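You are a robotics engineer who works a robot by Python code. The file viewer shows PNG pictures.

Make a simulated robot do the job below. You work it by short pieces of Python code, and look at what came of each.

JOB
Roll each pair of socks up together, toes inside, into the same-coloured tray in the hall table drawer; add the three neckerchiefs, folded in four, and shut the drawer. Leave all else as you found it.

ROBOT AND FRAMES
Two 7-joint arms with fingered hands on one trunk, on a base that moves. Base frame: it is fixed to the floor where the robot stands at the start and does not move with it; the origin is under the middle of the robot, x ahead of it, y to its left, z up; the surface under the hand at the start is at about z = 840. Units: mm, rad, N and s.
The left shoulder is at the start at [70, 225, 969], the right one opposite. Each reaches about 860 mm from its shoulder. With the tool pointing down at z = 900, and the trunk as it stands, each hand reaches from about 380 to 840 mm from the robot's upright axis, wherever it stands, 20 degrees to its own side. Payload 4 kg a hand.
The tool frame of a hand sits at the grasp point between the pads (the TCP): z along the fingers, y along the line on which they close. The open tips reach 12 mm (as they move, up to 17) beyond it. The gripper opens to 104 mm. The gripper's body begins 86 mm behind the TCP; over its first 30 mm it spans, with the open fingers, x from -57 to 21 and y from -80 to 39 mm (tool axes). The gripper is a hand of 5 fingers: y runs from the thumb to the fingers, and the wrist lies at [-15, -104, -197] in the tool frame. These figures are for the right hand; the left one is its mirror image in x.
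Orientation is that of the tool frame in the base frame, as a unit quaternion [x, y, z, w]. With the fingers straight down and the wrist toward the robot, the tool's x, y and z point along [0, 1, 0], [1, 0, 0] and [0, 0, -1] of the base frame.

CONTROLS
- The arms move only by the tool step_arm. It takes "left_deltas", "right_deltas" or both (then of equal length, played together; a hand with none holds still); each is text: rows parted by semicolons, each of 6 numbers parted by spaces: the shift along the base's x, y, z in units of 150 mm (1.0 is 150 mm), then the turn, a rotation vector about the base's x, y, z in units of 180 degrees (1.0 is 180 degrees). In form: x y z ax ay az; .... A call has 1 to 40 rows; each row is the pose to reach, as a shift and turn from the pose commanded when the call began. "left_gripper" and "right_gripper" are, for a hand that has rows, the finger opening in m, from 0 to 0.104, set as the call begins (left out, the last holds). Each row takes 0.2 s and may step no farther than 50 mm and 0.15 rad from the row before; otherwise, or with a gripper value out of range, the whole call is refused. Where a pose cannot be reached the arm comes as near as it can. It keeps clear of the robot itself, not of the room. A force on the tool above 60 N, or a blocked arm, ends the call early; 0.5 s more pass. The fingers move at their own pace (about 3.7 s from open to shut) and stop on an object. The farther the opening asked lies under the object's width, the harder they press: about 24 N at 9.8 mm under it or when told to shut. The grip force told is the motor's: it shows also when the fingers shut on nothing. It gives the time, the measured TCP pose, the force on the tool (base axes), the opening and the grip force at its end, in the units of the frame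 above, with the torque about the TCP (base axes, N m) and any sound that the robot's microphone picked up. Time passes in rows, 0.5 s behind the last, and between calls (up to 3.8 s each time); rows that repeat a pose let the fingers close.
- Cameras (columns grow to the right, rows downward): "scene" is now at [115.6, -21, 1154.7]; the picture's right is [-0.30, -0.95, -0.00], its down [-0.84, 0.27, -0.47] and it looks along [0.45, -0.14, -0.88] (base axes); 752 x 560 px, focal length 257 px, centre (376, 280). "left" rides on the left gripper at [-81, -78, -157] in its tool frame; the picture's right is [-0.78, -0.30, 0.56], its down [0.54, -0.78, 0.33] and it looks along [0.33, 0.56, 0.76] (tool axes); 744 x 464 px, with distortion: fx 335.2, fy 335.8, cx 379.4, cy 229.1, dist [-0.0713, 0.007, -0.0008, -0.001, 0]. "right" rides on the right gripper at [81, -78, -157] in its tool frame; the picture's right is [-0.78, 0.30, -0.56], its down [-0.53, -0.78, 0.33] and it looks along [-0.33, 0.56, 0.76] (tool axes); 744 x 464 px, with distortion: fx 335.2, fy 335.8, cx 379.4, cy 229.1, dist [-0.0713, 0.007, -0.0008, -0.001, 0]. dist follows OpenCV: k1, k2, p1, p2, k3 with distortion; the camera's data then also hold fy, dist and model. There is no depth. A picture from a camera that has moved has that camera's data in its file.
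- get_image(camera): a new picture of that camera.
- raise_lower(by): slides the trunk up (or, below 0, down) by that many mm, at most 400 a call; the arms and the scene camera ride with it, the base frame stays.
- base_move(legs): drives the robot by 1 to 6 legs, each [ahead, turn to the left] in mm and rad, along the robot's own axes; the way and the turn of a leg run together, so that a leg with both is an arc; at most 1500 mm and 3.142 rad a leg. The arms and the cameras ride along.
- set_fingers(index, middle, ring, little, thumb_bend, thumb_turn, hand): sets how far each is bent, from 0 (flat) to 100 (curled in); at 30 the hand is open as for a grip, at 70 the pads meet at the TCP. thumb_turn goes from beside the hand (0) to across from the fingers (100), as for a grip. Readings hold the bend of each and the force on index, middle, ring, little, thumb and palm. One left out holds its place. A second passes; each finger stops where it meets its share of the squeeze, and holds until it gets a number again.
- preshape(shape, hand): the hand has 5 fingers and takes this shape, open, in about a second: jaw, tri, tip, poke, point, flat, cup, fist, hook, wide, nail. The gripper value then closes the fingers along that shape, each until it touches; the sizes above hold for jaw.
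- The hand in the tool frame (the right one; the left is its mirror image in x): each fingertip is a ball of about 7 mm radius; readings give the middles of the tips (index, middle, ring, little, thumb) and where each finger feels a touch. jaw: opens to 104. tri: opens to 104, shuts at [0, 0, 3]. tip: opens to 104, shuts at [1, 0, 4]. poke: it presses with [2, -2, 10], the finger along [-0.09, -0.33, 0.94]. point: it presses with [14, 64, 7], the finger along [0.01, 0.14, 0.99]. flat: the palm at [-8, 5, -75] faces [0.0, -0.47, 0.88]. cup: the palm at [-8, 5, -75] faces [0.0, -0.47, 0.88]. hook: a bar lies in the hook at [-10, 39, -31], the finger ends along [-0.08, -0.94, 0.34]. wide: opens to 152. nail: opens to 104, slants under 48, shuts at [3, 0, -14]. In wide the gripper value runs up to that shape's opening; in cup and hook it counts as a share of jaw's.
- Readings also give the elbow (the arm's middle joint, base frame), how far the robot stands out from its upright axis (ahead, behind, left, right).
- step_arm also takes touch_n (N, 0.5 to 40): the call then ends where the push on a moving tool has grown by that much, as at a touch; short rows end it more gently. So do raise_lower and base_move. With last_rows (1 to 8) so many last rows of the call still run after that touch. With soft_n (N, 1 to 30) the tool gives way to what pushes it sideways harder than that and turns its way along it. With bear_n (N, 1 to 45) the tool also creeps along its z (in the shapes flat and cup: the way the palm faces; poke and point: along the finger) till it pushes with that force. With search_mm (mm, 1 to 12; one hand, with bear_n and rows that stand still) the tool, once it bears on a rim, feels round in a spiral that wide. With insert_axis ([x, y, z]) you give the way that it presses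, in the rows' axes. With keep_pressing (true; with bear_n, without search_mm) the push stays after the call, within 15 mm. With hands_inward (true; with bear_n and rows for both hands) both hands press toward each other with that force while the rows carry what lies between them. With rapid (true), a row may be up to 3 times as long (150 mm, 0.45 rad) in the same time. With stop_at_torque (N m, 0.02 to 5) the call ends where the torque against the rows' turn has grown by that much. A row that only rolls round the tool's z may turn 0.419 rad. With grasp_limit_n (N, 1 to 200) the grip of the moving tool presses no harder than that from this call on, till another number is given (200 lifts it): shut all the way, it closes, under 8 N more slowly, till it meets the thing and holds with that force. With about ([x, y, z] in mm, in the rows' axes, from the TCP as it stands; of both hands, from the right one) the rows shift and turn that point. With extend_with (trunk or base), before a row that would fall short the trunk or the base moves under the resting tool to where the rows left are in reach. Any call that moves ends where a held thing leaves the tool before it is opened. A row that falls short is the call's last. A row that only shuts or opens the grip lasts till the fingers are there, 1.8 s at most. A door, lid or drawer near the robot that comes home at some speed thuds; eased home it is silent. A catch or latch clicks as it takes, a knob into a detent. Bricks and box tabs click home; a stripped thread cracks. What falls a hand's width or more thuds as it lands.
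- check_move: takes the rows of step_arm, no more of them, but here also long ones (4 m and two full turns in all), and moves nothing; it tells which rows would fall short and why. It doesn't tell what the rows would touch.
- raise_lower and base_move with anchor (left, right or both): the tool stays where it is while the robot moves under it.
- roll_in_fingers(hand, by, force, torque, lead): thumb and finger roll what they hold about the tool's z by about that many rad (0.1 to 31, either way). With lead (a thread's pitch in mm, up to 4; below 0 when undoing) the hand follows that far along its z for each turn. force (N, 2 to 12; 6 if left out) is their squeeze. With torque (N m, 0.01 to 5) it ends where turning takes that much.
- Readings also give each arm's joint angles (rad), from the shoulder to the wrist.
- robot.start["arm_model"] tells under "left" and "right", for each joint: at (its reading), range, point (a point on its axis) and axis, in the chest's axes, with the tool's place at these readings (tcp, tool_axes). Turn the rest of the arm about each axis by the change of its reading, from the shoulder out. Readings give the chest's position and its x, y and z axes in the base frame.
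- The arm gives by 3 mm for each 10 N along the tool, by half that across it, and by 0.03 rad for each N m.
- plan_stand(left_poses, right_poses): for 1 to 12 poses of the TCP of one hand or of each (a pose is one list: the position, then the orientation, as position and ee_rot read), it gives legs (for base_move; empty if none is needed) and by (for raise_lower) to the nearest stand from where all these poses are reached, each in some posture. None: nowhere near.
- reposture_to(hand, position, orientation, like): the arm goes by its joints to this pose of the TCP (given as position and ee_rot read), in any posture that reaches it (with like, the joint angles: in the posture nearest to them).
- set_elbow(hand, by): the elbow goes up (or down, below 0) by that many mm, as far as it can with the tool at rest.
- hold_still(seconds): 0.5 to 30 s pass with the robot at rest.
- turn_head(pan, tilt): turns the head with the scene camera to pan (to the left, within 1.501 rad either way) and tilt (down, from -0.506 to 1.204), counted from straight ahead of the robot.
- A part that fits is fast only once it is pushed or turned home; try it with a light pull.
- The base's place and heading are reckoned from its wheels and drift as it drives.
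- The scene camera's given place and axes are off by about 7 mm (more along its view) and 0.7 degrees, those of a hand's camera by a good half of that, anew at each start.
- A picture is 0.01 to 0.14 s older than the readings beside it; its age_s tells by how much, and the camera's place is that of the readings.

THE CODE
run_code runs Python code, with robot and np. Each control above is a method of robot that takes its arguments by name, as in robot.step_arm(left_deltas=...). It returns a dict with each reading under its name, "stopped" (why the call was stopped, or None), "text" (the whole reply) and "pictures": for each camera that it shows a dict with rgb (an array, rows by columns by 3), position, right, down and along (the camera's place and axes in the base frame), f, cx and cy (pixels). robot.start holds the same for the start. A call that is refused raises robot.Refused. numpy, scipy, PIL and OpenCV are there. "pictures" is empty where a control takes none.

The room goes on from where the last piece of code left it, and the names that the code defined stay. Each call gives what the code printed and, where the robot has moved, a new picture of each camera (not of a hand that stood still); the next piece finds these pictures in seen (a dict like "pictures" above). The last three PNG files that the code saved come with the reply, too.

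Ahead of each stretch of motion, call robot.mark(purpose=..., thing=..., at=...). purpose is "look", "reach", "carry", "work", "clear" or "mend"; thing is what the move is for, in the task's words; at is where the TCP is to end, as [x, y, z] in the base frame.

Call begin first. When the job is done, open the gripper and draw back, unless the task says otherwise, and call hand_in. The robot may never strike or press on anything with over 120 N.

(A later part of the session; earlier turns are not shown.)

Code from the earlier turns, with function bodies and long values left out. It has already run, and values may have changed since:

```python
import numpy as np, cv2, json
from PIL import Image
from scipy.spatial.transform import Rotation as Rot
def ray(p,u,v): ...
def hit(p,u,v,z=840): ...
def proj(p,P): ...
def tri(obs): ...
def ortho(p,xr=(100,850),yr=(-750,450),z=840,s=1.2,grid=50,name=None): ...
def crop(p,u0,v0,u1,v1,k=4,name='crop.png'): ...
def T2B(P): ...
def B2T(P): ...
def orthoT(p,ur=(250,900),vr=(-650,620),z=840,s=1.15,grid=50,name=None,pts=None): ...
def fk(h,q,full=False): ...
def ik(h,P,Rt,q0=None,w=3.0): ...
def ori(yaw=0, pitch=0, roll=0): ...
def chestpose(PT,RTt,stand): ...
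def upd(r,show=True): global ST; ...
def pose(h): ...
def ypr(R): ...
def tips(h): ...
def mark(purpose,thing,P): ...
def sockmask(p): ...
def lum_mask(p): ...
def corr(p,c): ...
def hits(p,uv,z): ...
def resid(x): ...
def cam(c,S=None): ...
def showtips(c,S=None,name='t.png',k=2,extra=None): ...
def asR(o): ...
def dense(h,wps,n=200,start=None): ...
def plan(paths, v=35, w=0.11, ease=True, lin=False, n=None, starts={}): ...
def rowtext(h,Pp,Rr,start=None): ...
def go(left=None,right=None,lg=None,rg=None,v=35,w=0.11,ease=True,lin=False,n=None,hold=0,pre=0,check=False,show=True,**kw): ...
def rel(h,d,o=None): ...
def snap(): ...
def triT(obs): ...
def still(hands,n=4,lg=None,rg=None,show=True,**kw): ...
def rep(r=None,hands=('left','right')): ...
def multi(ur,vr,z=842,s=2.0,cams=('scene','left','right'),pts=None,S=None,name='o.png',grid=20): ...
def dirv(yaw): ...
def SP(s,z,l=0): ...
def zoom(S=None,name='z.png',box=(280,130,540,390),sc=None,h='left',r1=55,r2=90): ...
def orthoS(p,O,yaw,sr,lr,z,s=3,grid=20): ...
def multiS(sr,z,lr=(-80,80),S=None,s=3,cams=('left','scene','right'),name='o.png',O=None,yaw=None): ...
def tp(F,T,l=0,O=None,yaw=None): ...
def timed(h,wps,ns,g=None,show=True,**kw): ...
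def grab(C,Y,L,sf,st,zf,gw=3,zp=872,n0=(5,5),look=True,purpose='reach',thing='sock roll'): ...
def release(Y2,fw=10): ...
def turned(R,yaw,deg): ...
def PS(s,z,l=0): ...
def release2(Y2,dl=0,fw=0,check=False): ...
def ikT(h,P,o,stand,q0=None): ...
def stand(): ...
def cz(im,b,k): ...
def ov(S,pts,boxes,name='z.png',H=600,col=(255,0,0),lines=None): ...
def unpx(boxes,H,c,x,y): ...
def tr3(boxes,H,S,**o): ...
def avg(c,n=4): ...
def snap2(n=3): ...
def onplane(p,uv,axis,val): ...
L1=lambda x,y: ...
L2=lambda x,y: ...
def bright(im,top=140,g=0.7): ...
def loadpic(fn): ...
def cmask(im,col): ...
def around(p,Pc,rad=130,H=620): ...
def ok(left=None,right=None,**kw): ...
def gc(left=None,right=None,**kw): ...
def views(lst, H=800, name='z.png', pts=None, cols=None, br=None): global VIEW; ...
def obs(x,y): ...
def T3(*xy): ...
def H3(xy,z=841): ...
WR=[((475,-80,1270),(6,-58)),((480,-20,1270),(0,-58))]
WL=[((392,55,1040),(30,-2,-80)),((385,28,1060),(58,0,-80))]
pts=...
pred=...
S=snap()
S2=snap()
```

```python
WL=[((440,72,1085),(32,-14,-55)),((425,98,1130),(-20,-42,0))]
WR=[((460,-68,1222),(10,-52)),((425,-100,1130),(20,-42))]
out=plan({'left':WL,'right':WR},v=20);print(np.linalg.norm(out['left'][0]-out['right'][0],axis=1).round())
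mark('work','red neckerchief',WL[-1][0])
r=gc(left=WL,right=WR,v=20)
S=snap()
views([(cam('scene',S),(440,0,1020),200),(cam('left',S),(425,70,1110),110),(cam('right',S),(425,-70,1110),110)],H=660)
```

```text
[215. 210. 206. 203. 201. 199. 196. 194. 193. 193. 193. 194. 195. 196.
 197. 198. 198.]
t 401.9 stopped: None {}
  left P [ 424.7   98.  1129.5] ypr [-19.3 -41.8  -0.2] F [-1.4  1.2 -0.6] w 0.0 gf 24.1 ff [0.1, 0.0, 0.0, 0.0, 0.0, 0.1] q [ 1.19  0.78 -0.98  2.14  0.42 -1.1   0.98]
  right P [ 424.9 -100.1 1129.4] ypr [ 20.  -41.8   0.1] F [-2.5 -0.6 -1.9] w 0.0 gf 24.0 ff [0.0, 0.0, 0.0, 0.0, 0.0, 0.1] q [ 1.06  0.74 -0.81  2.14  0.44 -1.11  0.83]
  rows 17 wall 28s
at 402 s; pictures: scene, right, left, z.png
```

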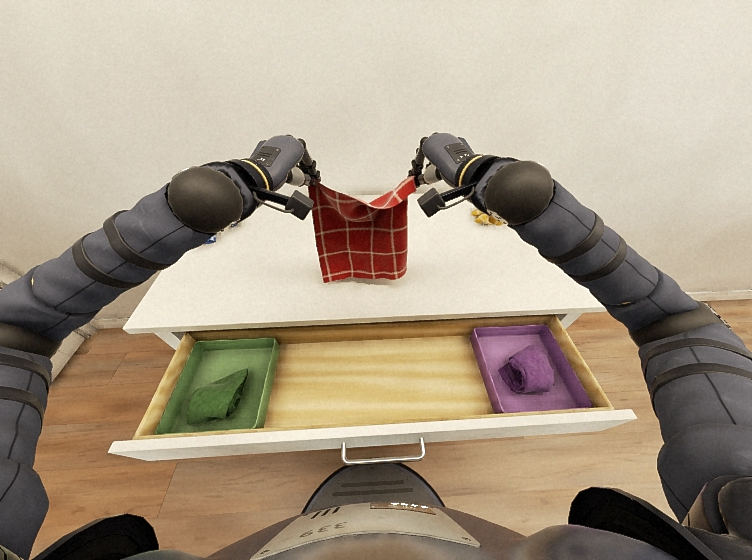

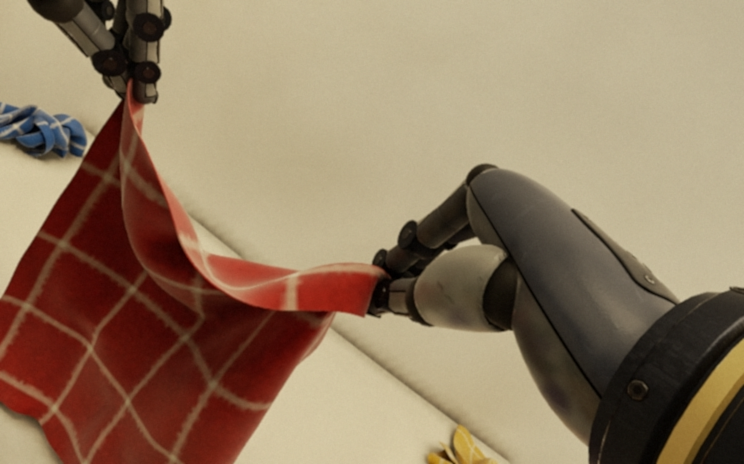

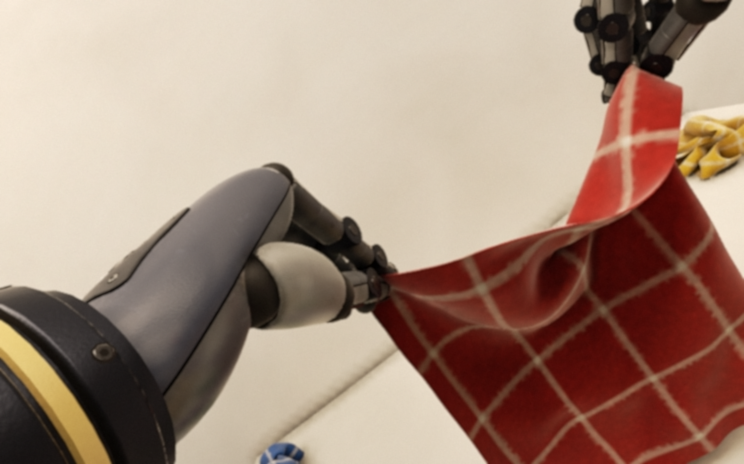

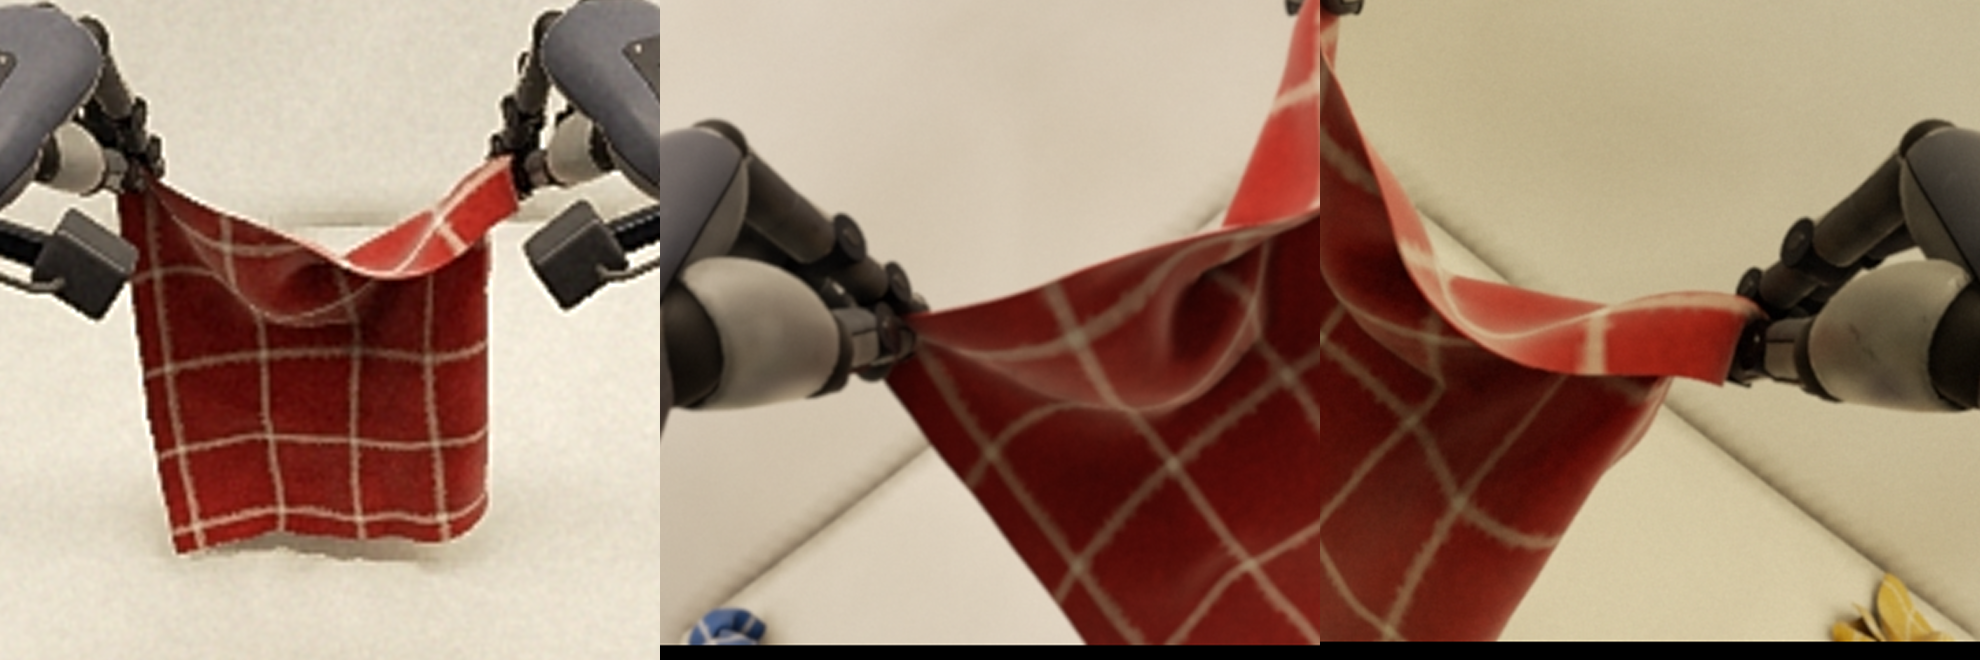

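```python
WL=[((385,122,1145),(-15,-38,0))]
WR=[((385,-122,1145),(12,-35,-10))]
mark('work','red neckerchief',WL[-1][0])
r=gc(left=WL,right=WR,v=10)
S=snap()
views([(cam('scene',S),(390,0,1020),200),(cam('left',S),(385,40,1080),170),(cam('right',S),(385,-70,1100),130)],H=660)
```

```text
t 403.8 stopped: None {}
  left P [ 385.   121.4 1145.3] ypr [-15.5 -38.3   0.1] F [-2.   0.7  0. ] w 0.0 gf 24.0 ff [0.1, 0.0, 0.0, 0.0, 0.0, 0.0] q [ 1.26  0.84 -0.95  2.27  0.52 -1.29  1.02]
  right P [ 384.8 -121.7 1146.1] ypr [ 11.9 -35.1 -10.3] F [-0.9  1.2 -1.9] w 0.0 gf 24.0 ff [0.0, 0.0, 0.1, 0.0, 0.0, 0.1] q [ 1.22  0.64 -0.88  2.26  0.39 -1.65  0.87]
  rows 7 wall 14s
at 404 s; pictures: scene, right, left, z.png
```

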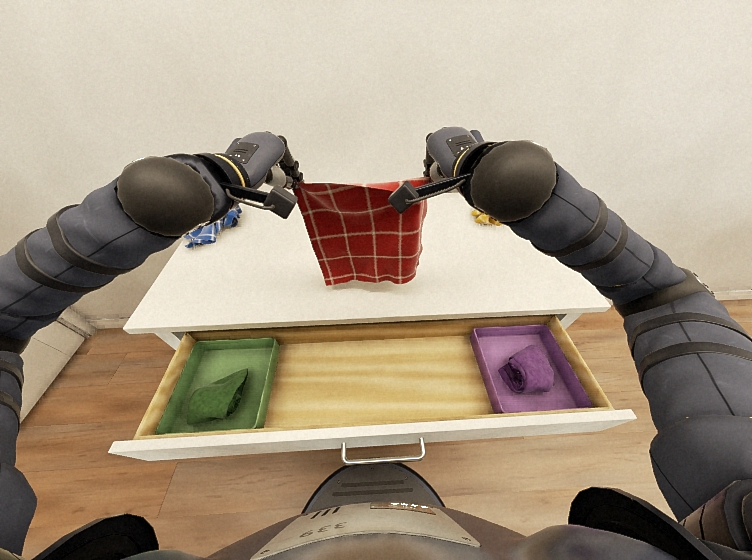

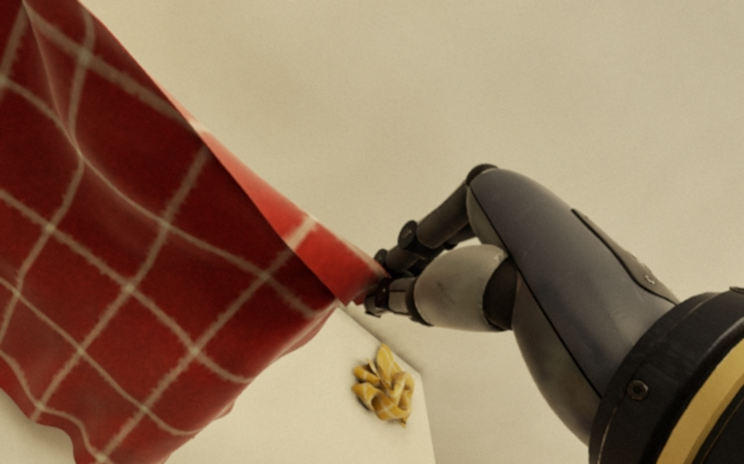

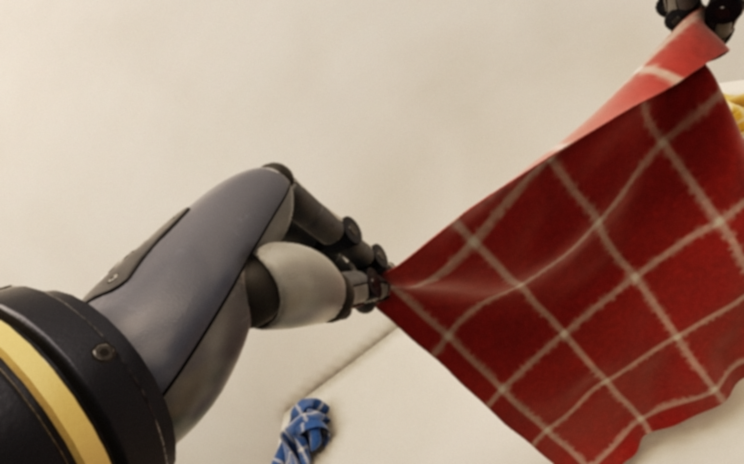

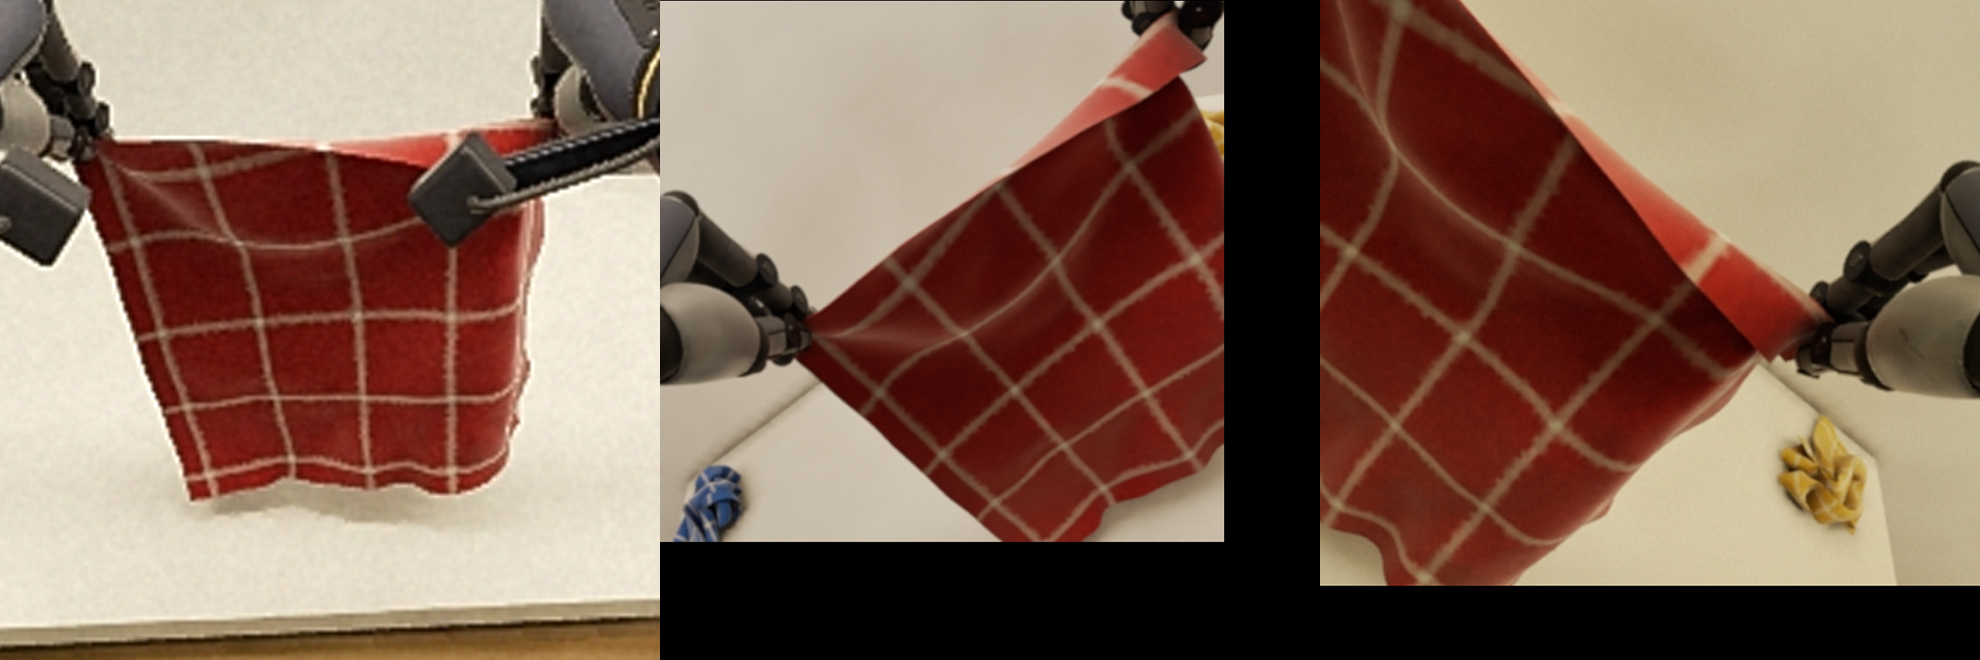

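```python
S=snap()
views([(cam('scene',S),(390,0,1020),190),(cam('left',S),(385,-20,1030),190),(cam('right',S),(385,-60,1060),190)],H=900,cols=2)
Image.fromarray(bright(np.array(Image.open('z.png')),230,0.6)).save('z.png')
```

```text
at 405 s; pictures: z.png
```

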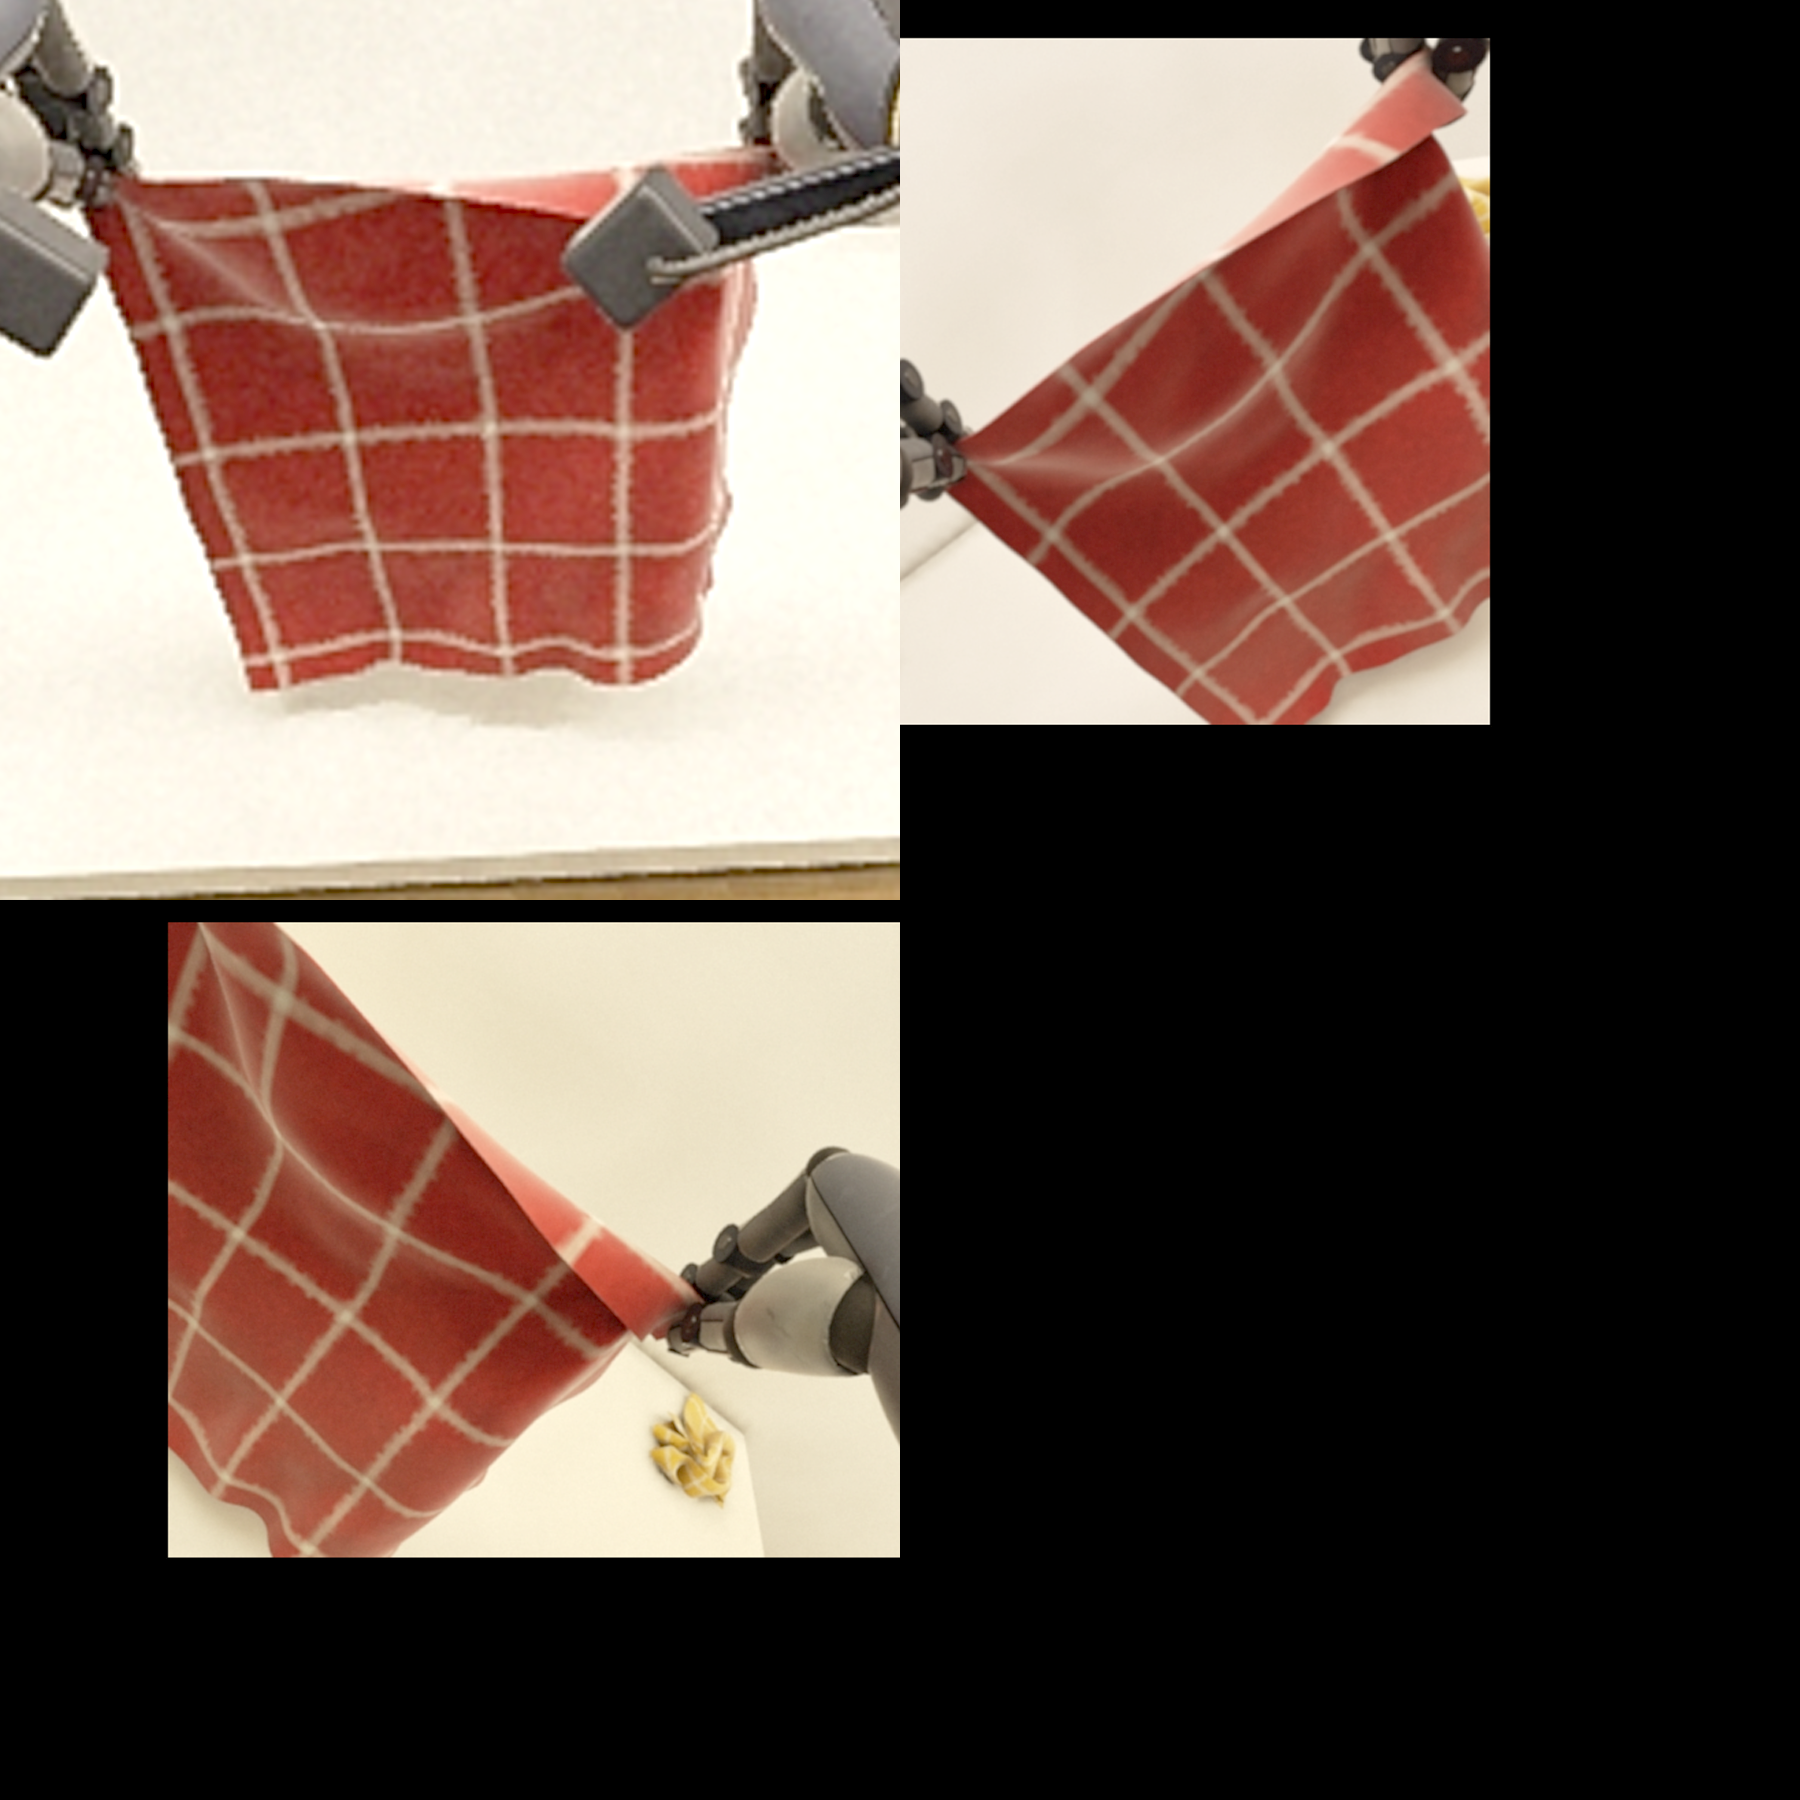

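```python
G={'r1c2':((277,220),(1092,397),(287,997)),'r2c1':((177,322),(1053,537)),'r2c2':((320,322),(1157,463),(280,1135)),'r2c3':((473,320),(1273,372),(393,1232)),'r2c4':((1370,247),(533,1298)),
'r3c1':((208,455),(1135,610)),'r3c2':((348,437),(1225,533),(238,1236)),'r3c3':((490,428),(1326,452),(347,1315)),'r3c4':((625,432),(1452,368),(436,1402)),'r4c3':((497,546),(1392,537),(281,1402)),'r5c3':((506,654),(1447,616),(225,1480)),'r5c2':((396,634),(1335,655)),'hem c3':((508,675),(1457,633),(215,1497)),'r3 edge':((176,462),(1112,638)),'Rcorner':((1466,114),(645,1340))}
for k,v in G.items(): print(k,T3(*v))
```

```text
r1c2 (array([ 380.7,   59.1, 1132.9]), array([1.4, 1.5, 1.7]))
r2c1 (array([ 424.4,  111.1, 1061.8]), array([0.9, 0.9]))
r2c2 (array([ 405.8,   50.2, 1073.3]), array([0.4, 0.8, 0.5]))
r2c3 (array([ 393.7,  -10.5, 1081.6]), array([0.4, 0.1, 0.6]))
r2c4 (array([ 389.1,  -69.3, 1103.1]), array([0.7, 0.7]))
r3c1 (array([ 400.3,  102.3, 1013.8]), array([1.7, 1.7]))
r3c2 (array([ 406.2,   43.1, 1015.5]), array([0.8, 0.8, 0.8]))
r3c3 (array([ 399.4,  -17.1, 1024.2]), array([0.5, 0.9, 1.4]))
r3c4 (array([ 376.5,  -71.2, 1038.9]), array([0.7, 0.4, 1. ]))
r4c3 (array([387.3, -20.4, 966.9]), array([0.8, 0.8, 1.1]))
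r5c3 (array([379.1, -24.5, 902.8]), array([0.9, 0.8, 0.9]))
r5c2 (array([402.4,  29.7, 893.8]), array([0.6, 0.6]))
hem c3 (array([378.1, -25.7, 887.3]), array([0.7, 0.5, 0.6]))
r3 edge (array([ 403.3,  119.1, 1006.4]), array([0.3, 0.3]))
Rcorner (array([ 367.2, -106.5, 1133.8]), array([0.9, 0.9]))
at 405 s; pictures: none, as the robot has not moved
```

```python
path=[(345,1108,-30),(365,1092,-30),(445,1070,-28),(520,1026,-24),(575,978,-18),(610,935,-14)]
WL=[((u,123,z),(-15,p_,0)) for u,z,p_ in path]
WR=[((u,-123,z),(10,p_,-6)) for u,z,p_ in path]
mark('work','red neckerchief',WL[-1][0])
r=gc(left=WL,right=WR,v=20)
S=snap2()
multi((310,660),(-200,200),z=841,s=1.6,S=S)
```

```text
t 409.8 stopped: None {}
  left P [609.3 123.1 935.1] ypr [-14.9 -13.8  -0.2] F [-0.9  0.6  0.8] w 0.0 gf 23.7 ff [0.0, 0.0, 0.0, 0.1, 0.1, 0.1] q [ 1.26  0.36 -1.14  1.01  0.83 -0.83  0.42]
  right P [ 609.7 -123.6  934.6] ypr [ 10.2 -14.   -6. ] F [-2.1  0.7 -0.9] w 0.0 gf 23.5 ff [0.0, 0.1, 0.1, 0.1, 0.0, 0.0] q [ 1.19  0.3  -1.01  1.04  0.54 -0.98  0.5 ]
  rows 21 wall 34s
at 410 s; pictures: scene, right, left, o.png
```

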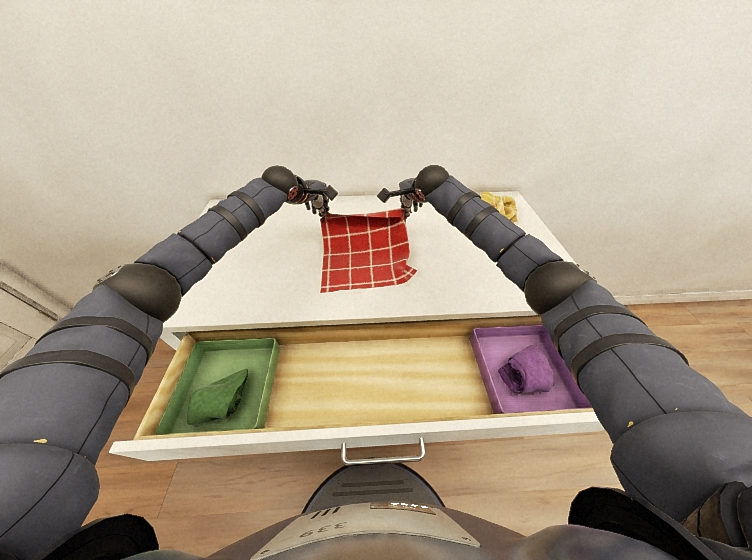

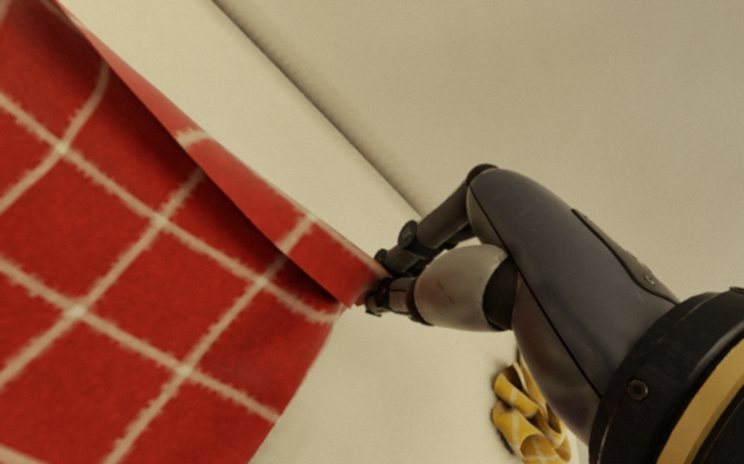

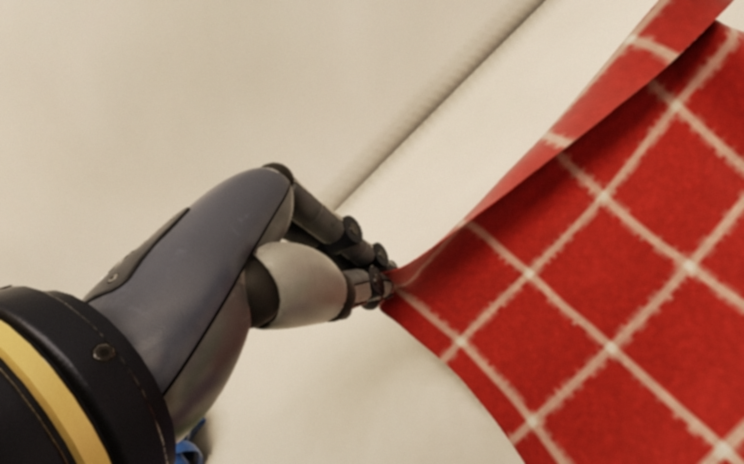

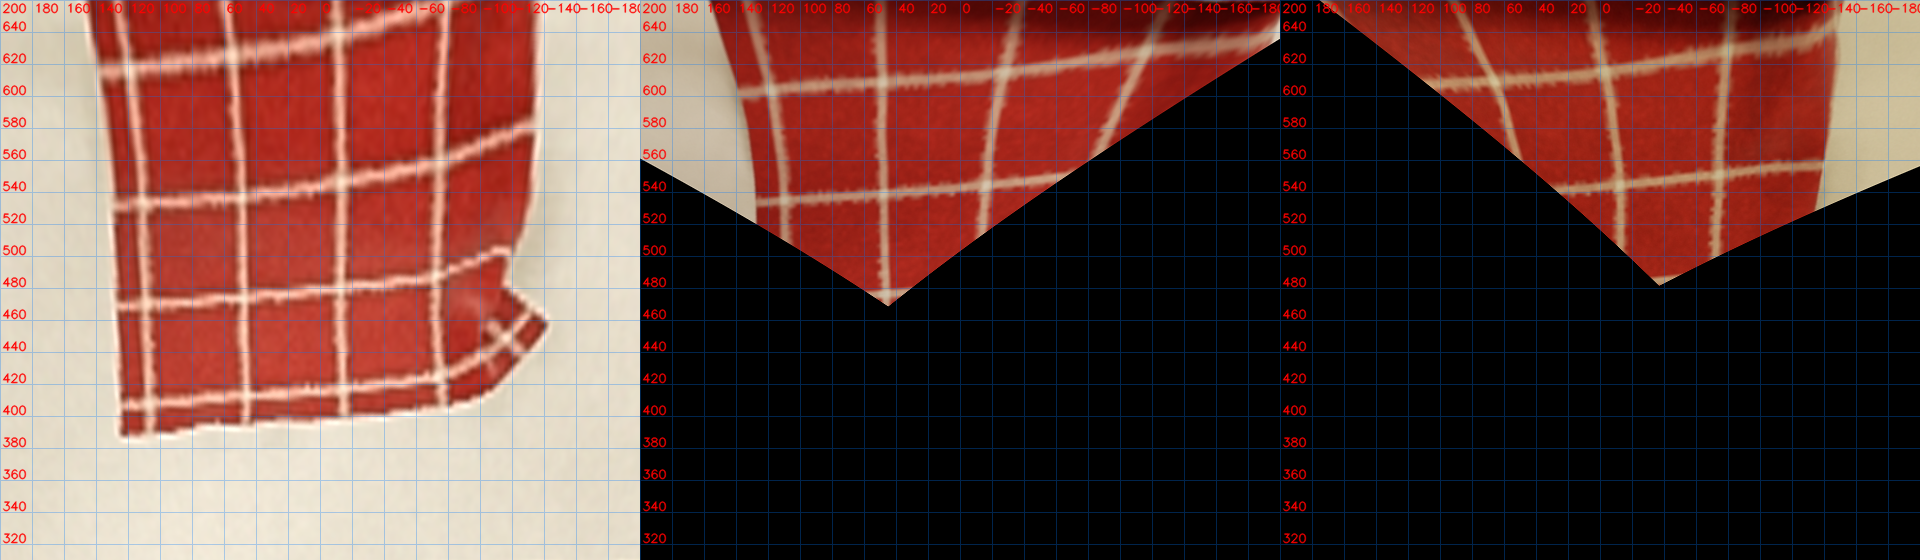

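```python
S=snap2(6)
views([(cam('scene',S),(470,-90,845),120),(cam('right',S),(560,-110,880),110)],H=950)
```

```text
at 410 s; pictures: z.png
```

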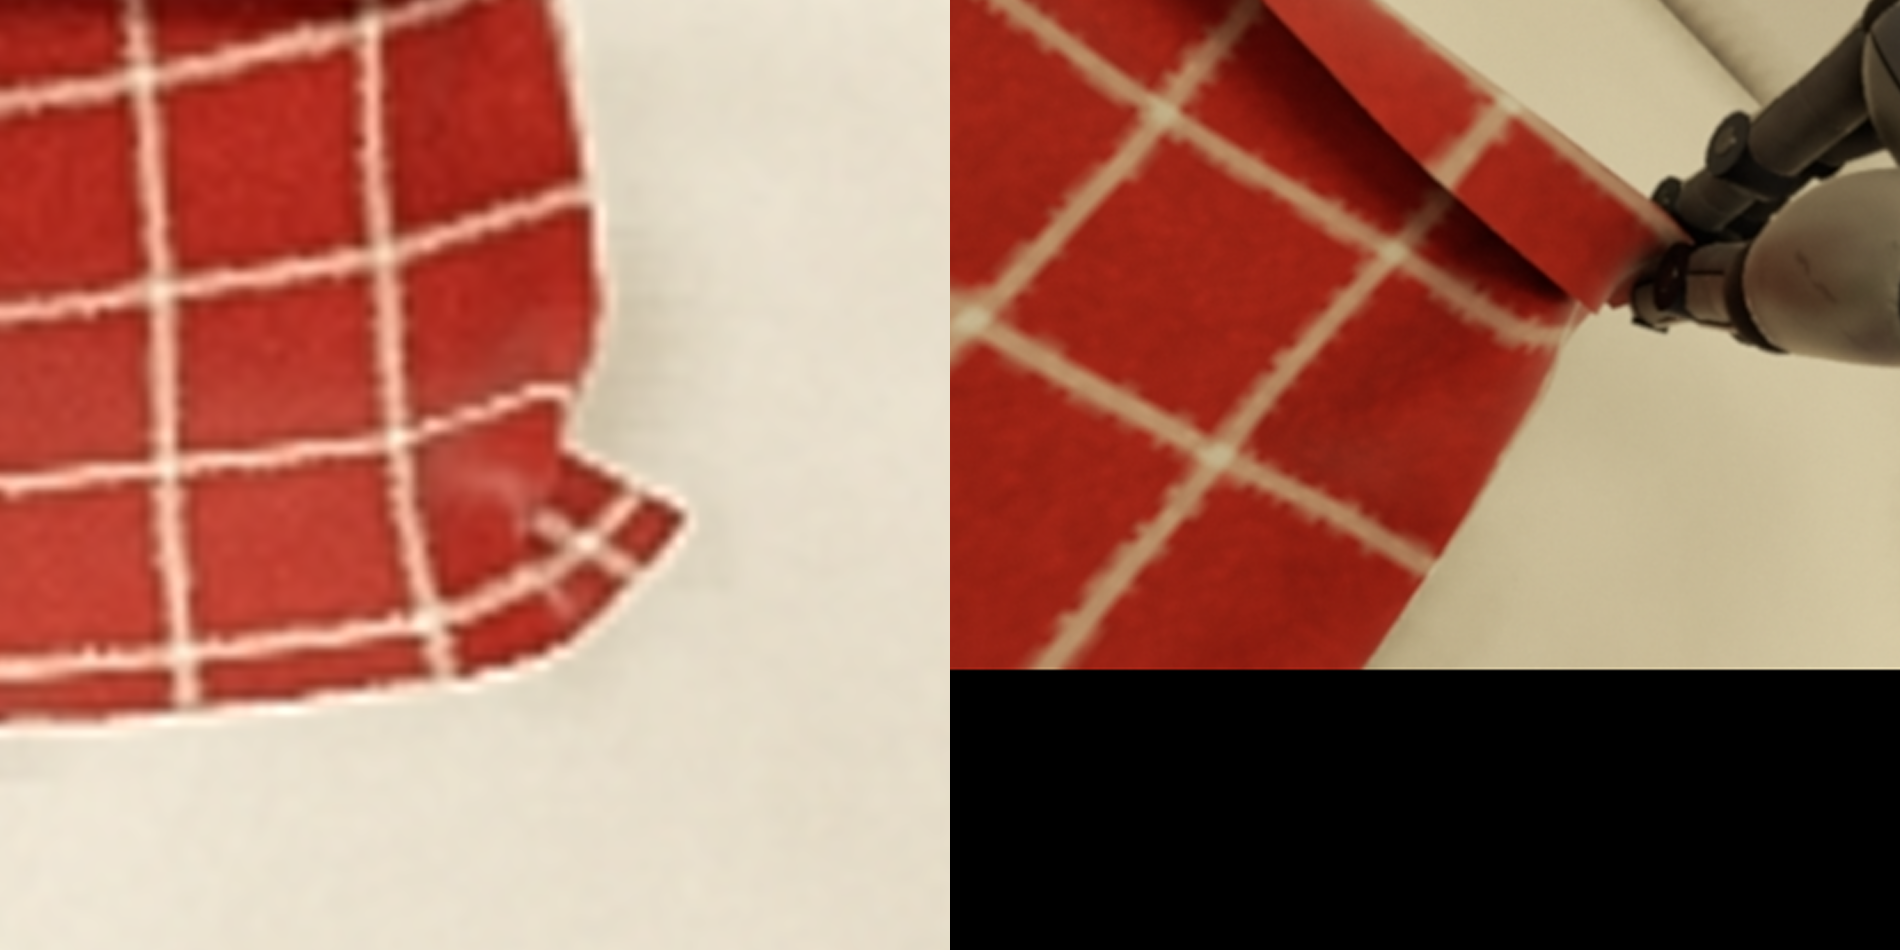

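```python
WL=[((645,135,905),(-15,-20,0)),((672,150,885),(-15,-26,0))]
WR=[((640,-111,905),(10,-20,-6)),((660,-96,885),(8,-26,-6))]
mark('work','red neckerchief',WL[-1][0])
r=gc(left=WL,right=WR,v=14)
S=snap2()
Image.fromarray(orthoT(cam('scene',S),(380,740),(-200,220),z=841,s=2.6,grid=20)).save('o.png')
```

```text
t 412.0 stopped: None {}
  left P [672.4 150.2 884.9] ypr [-15.  -26.1   0.3] F [-0.7  0.4  0.1] w 0.0 gf 24.1 ff [0.0, 0.0, 0.0, 0.1, 0.0, 0.0] q [ 1.2   0.23 -1.1   0.59  0.94 -0.37  0.13]
  right P [660.7 -95.7 884.8] ypr [  7.7 -26.   -5.5] F [-3.9 -2.  -1.3] w 0.0 gf 23.7 ff [0.0, 0.0, 0.1, 0.1, 0.0, 0.1] q [ 1.13  0.12 -1.01  0.72  0.2  -0.6   0.73]
  rows 8 wall 12s
at 412 s; pictures: scene, right, left, o.png
```

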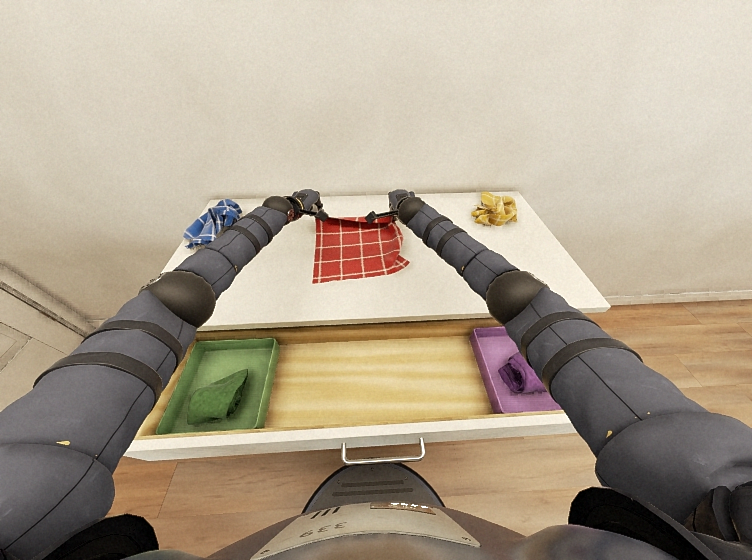

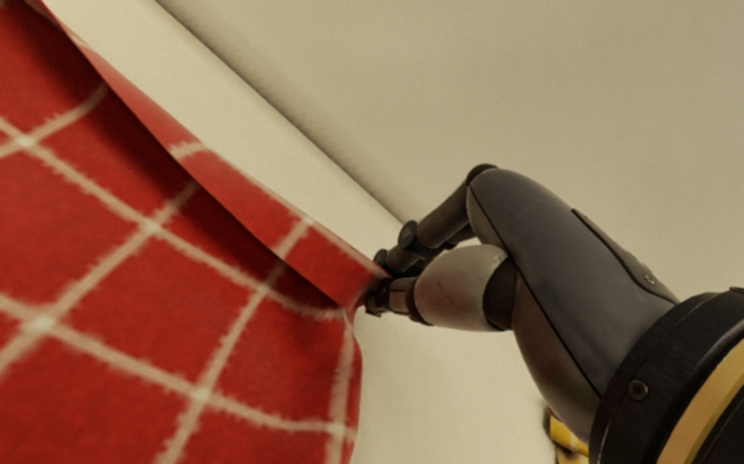

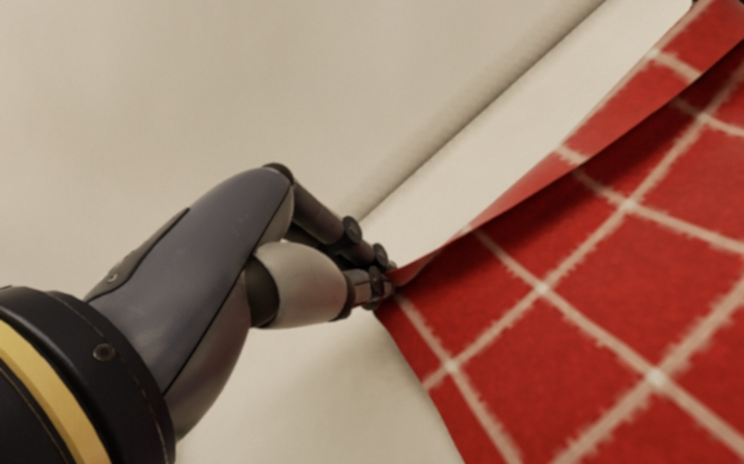

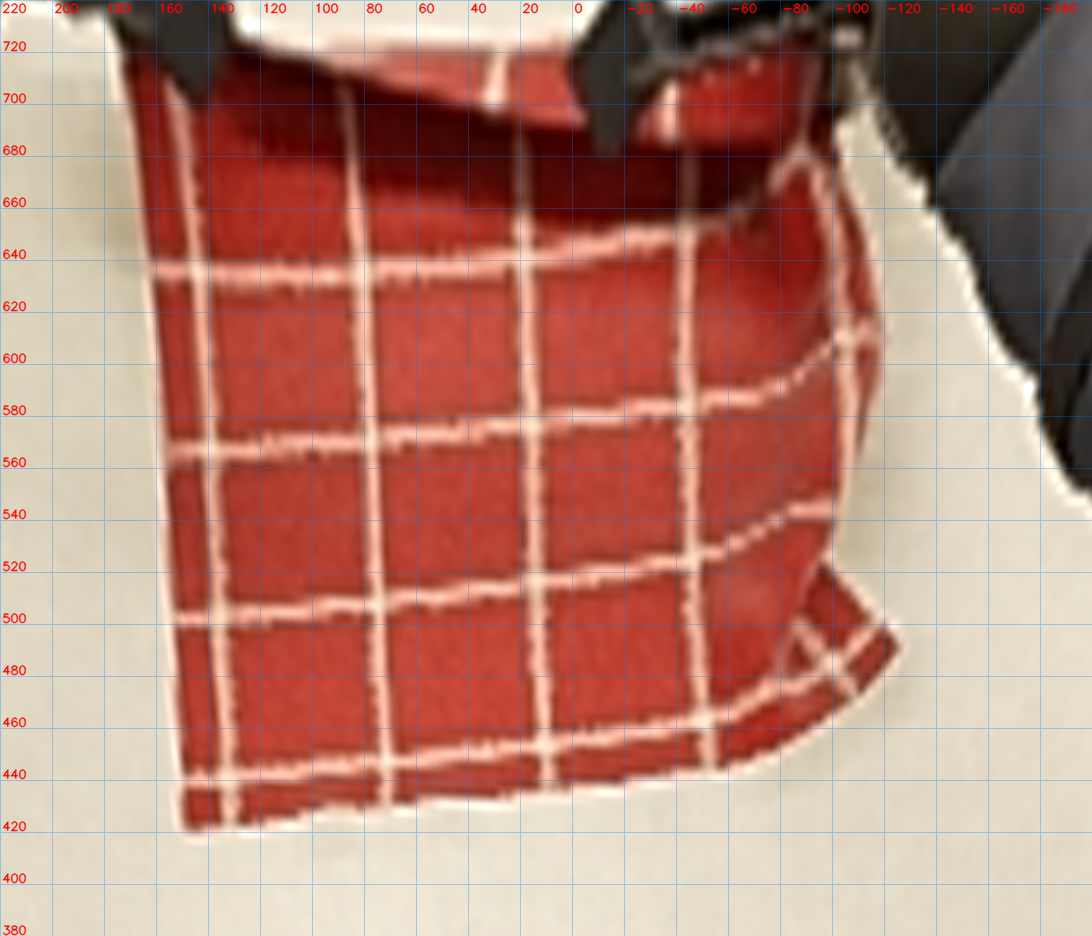

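```python
path=[(560,20,1010,-20),(420,8,1105,-12),(290,0,1110,-4),(262,0,1050,0),(275,0,1005,-3)]
WL=[((u,c+124,z),(-15,p_,0)) for u,c,z,p_ in path]
WR=[((u+(-6),c-124,z),(8,p_,-14)) for u,c,z,p_ in path]
mark('mend','red neckerchief',WL[-1][0])
r=gc(left=WL,right=WR,v=28)
S=snap()
views([(cam('scene',S),(280,0,880),230)],H=900)
```

```text
t 417.3 stopped: None {}
  left P [ 275.   123.9 1004.9] ypr [-14.9  -3.   -0. ] F [-0.3  0.1  0.9] w 0.0 gf 23.8 ff [0.1, 0.0, 0.0, 0.1, 0.0, 0.0] q [ 1.25  0.82 -1.1   2.36  0.93 -1.61  1.11]
  right P [ 268.6 -124.  1004.9] ypr [  8.1  -2.7 -14.2] F [-2.6 -1.1  0.1] w 0.0 gf 24.1 ff [0.1, 0.1, 0.0, 0.0, 0.0, 0.0] q [ 1.69  0.7  -1.58  2.36  0.97 -1.72  1.39]
  rows 23 wall 39s
at 418 s; pictures: scene, right, left, z.png
```

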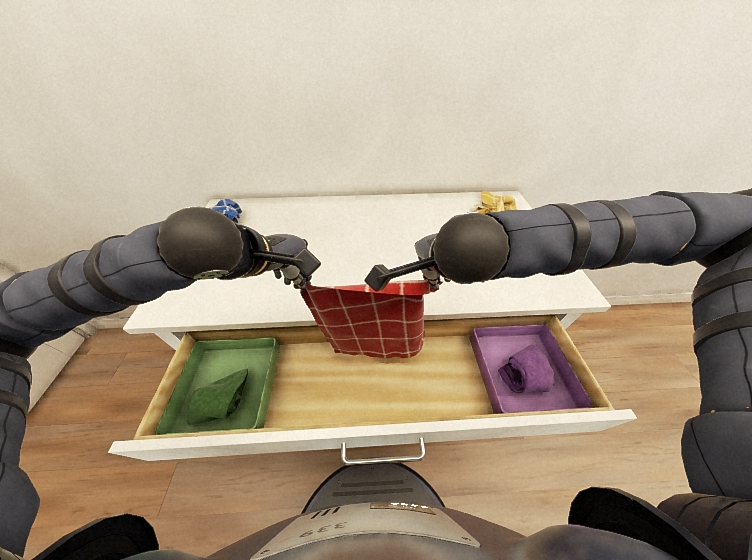

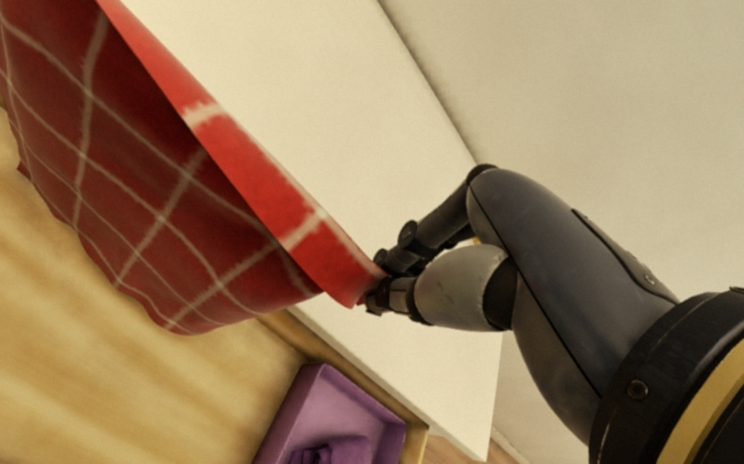

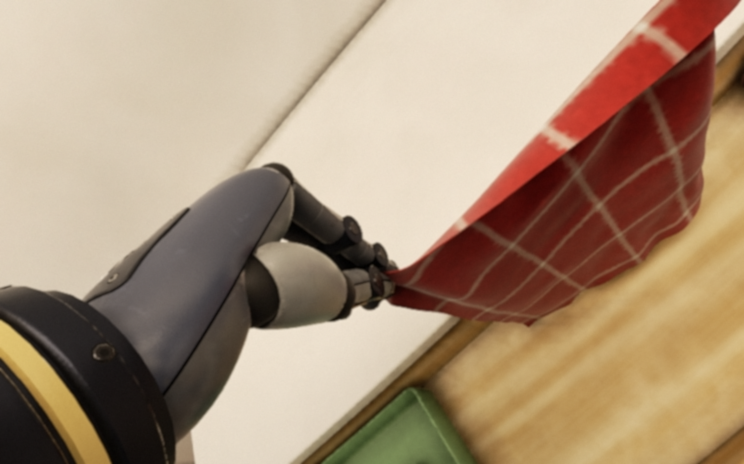

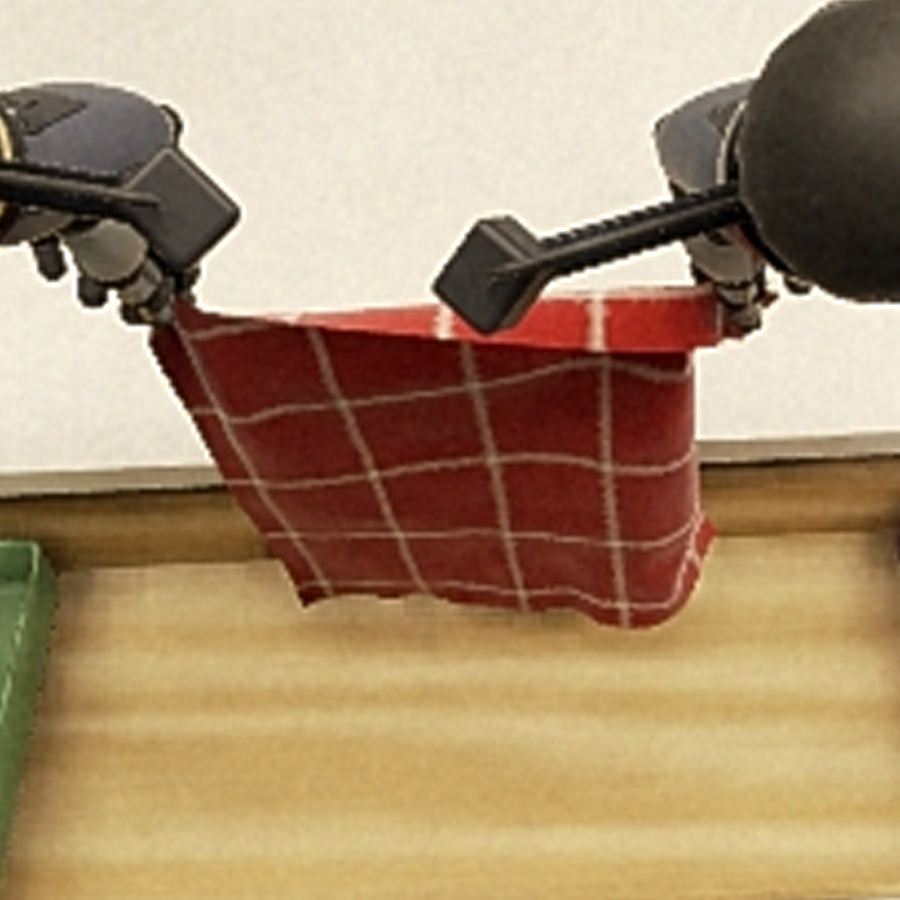

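```python
def two(path,hw=124,dR=-6,yl=-15,yr=8,rr=-5):
    return [((u,c+hw,z),(yl,p_,0)) for u,c,z,p_ in path],[((u+dR,c-hw,z),(yr,p_,rr)) for u,c,z,p_ in path]
WL,WR=two([(315,28,990,-8),(375,58,950,-12),(450,66,912,-14)],dR=-10)
mark('work','red neckerchief',WL[-1][0])
r=gc(left=WL,right=WR,v=16)
S=snap()
views([(cam('scene',S),(360,50,850),200),(cam('right',S),(400,-40,860),130)],H=900)
```

```text
t 421.1 stopped: None {}
  left P [450.4 189.8 912.2] ypr [-15.1 -13.6  -0. ] F [-0.9  0.7 -0.2] w 0.0 gf 24.5 ff [0.0, 0.0, 0.1, 0.0, 0.0, 0.1] q [ 1.05  0.86 -1.16  1.82  0.67 -0.95  0.78]
  right P [440.7 -57.8 912.1] ypr [  8.  -14.2  -5.1] F [-2.6 -0.5 -1.3] w 0.0 gf 24.2 ff [0.1, 0.0, 0.0, 0.0, 0.1, 0.0] q [ 1.45  0.51 -1.69  1.79  0.52 -1.23  1.38]
  rows 15 wall 27s
at 421 s; pictures: scene, right, left, z.png
```

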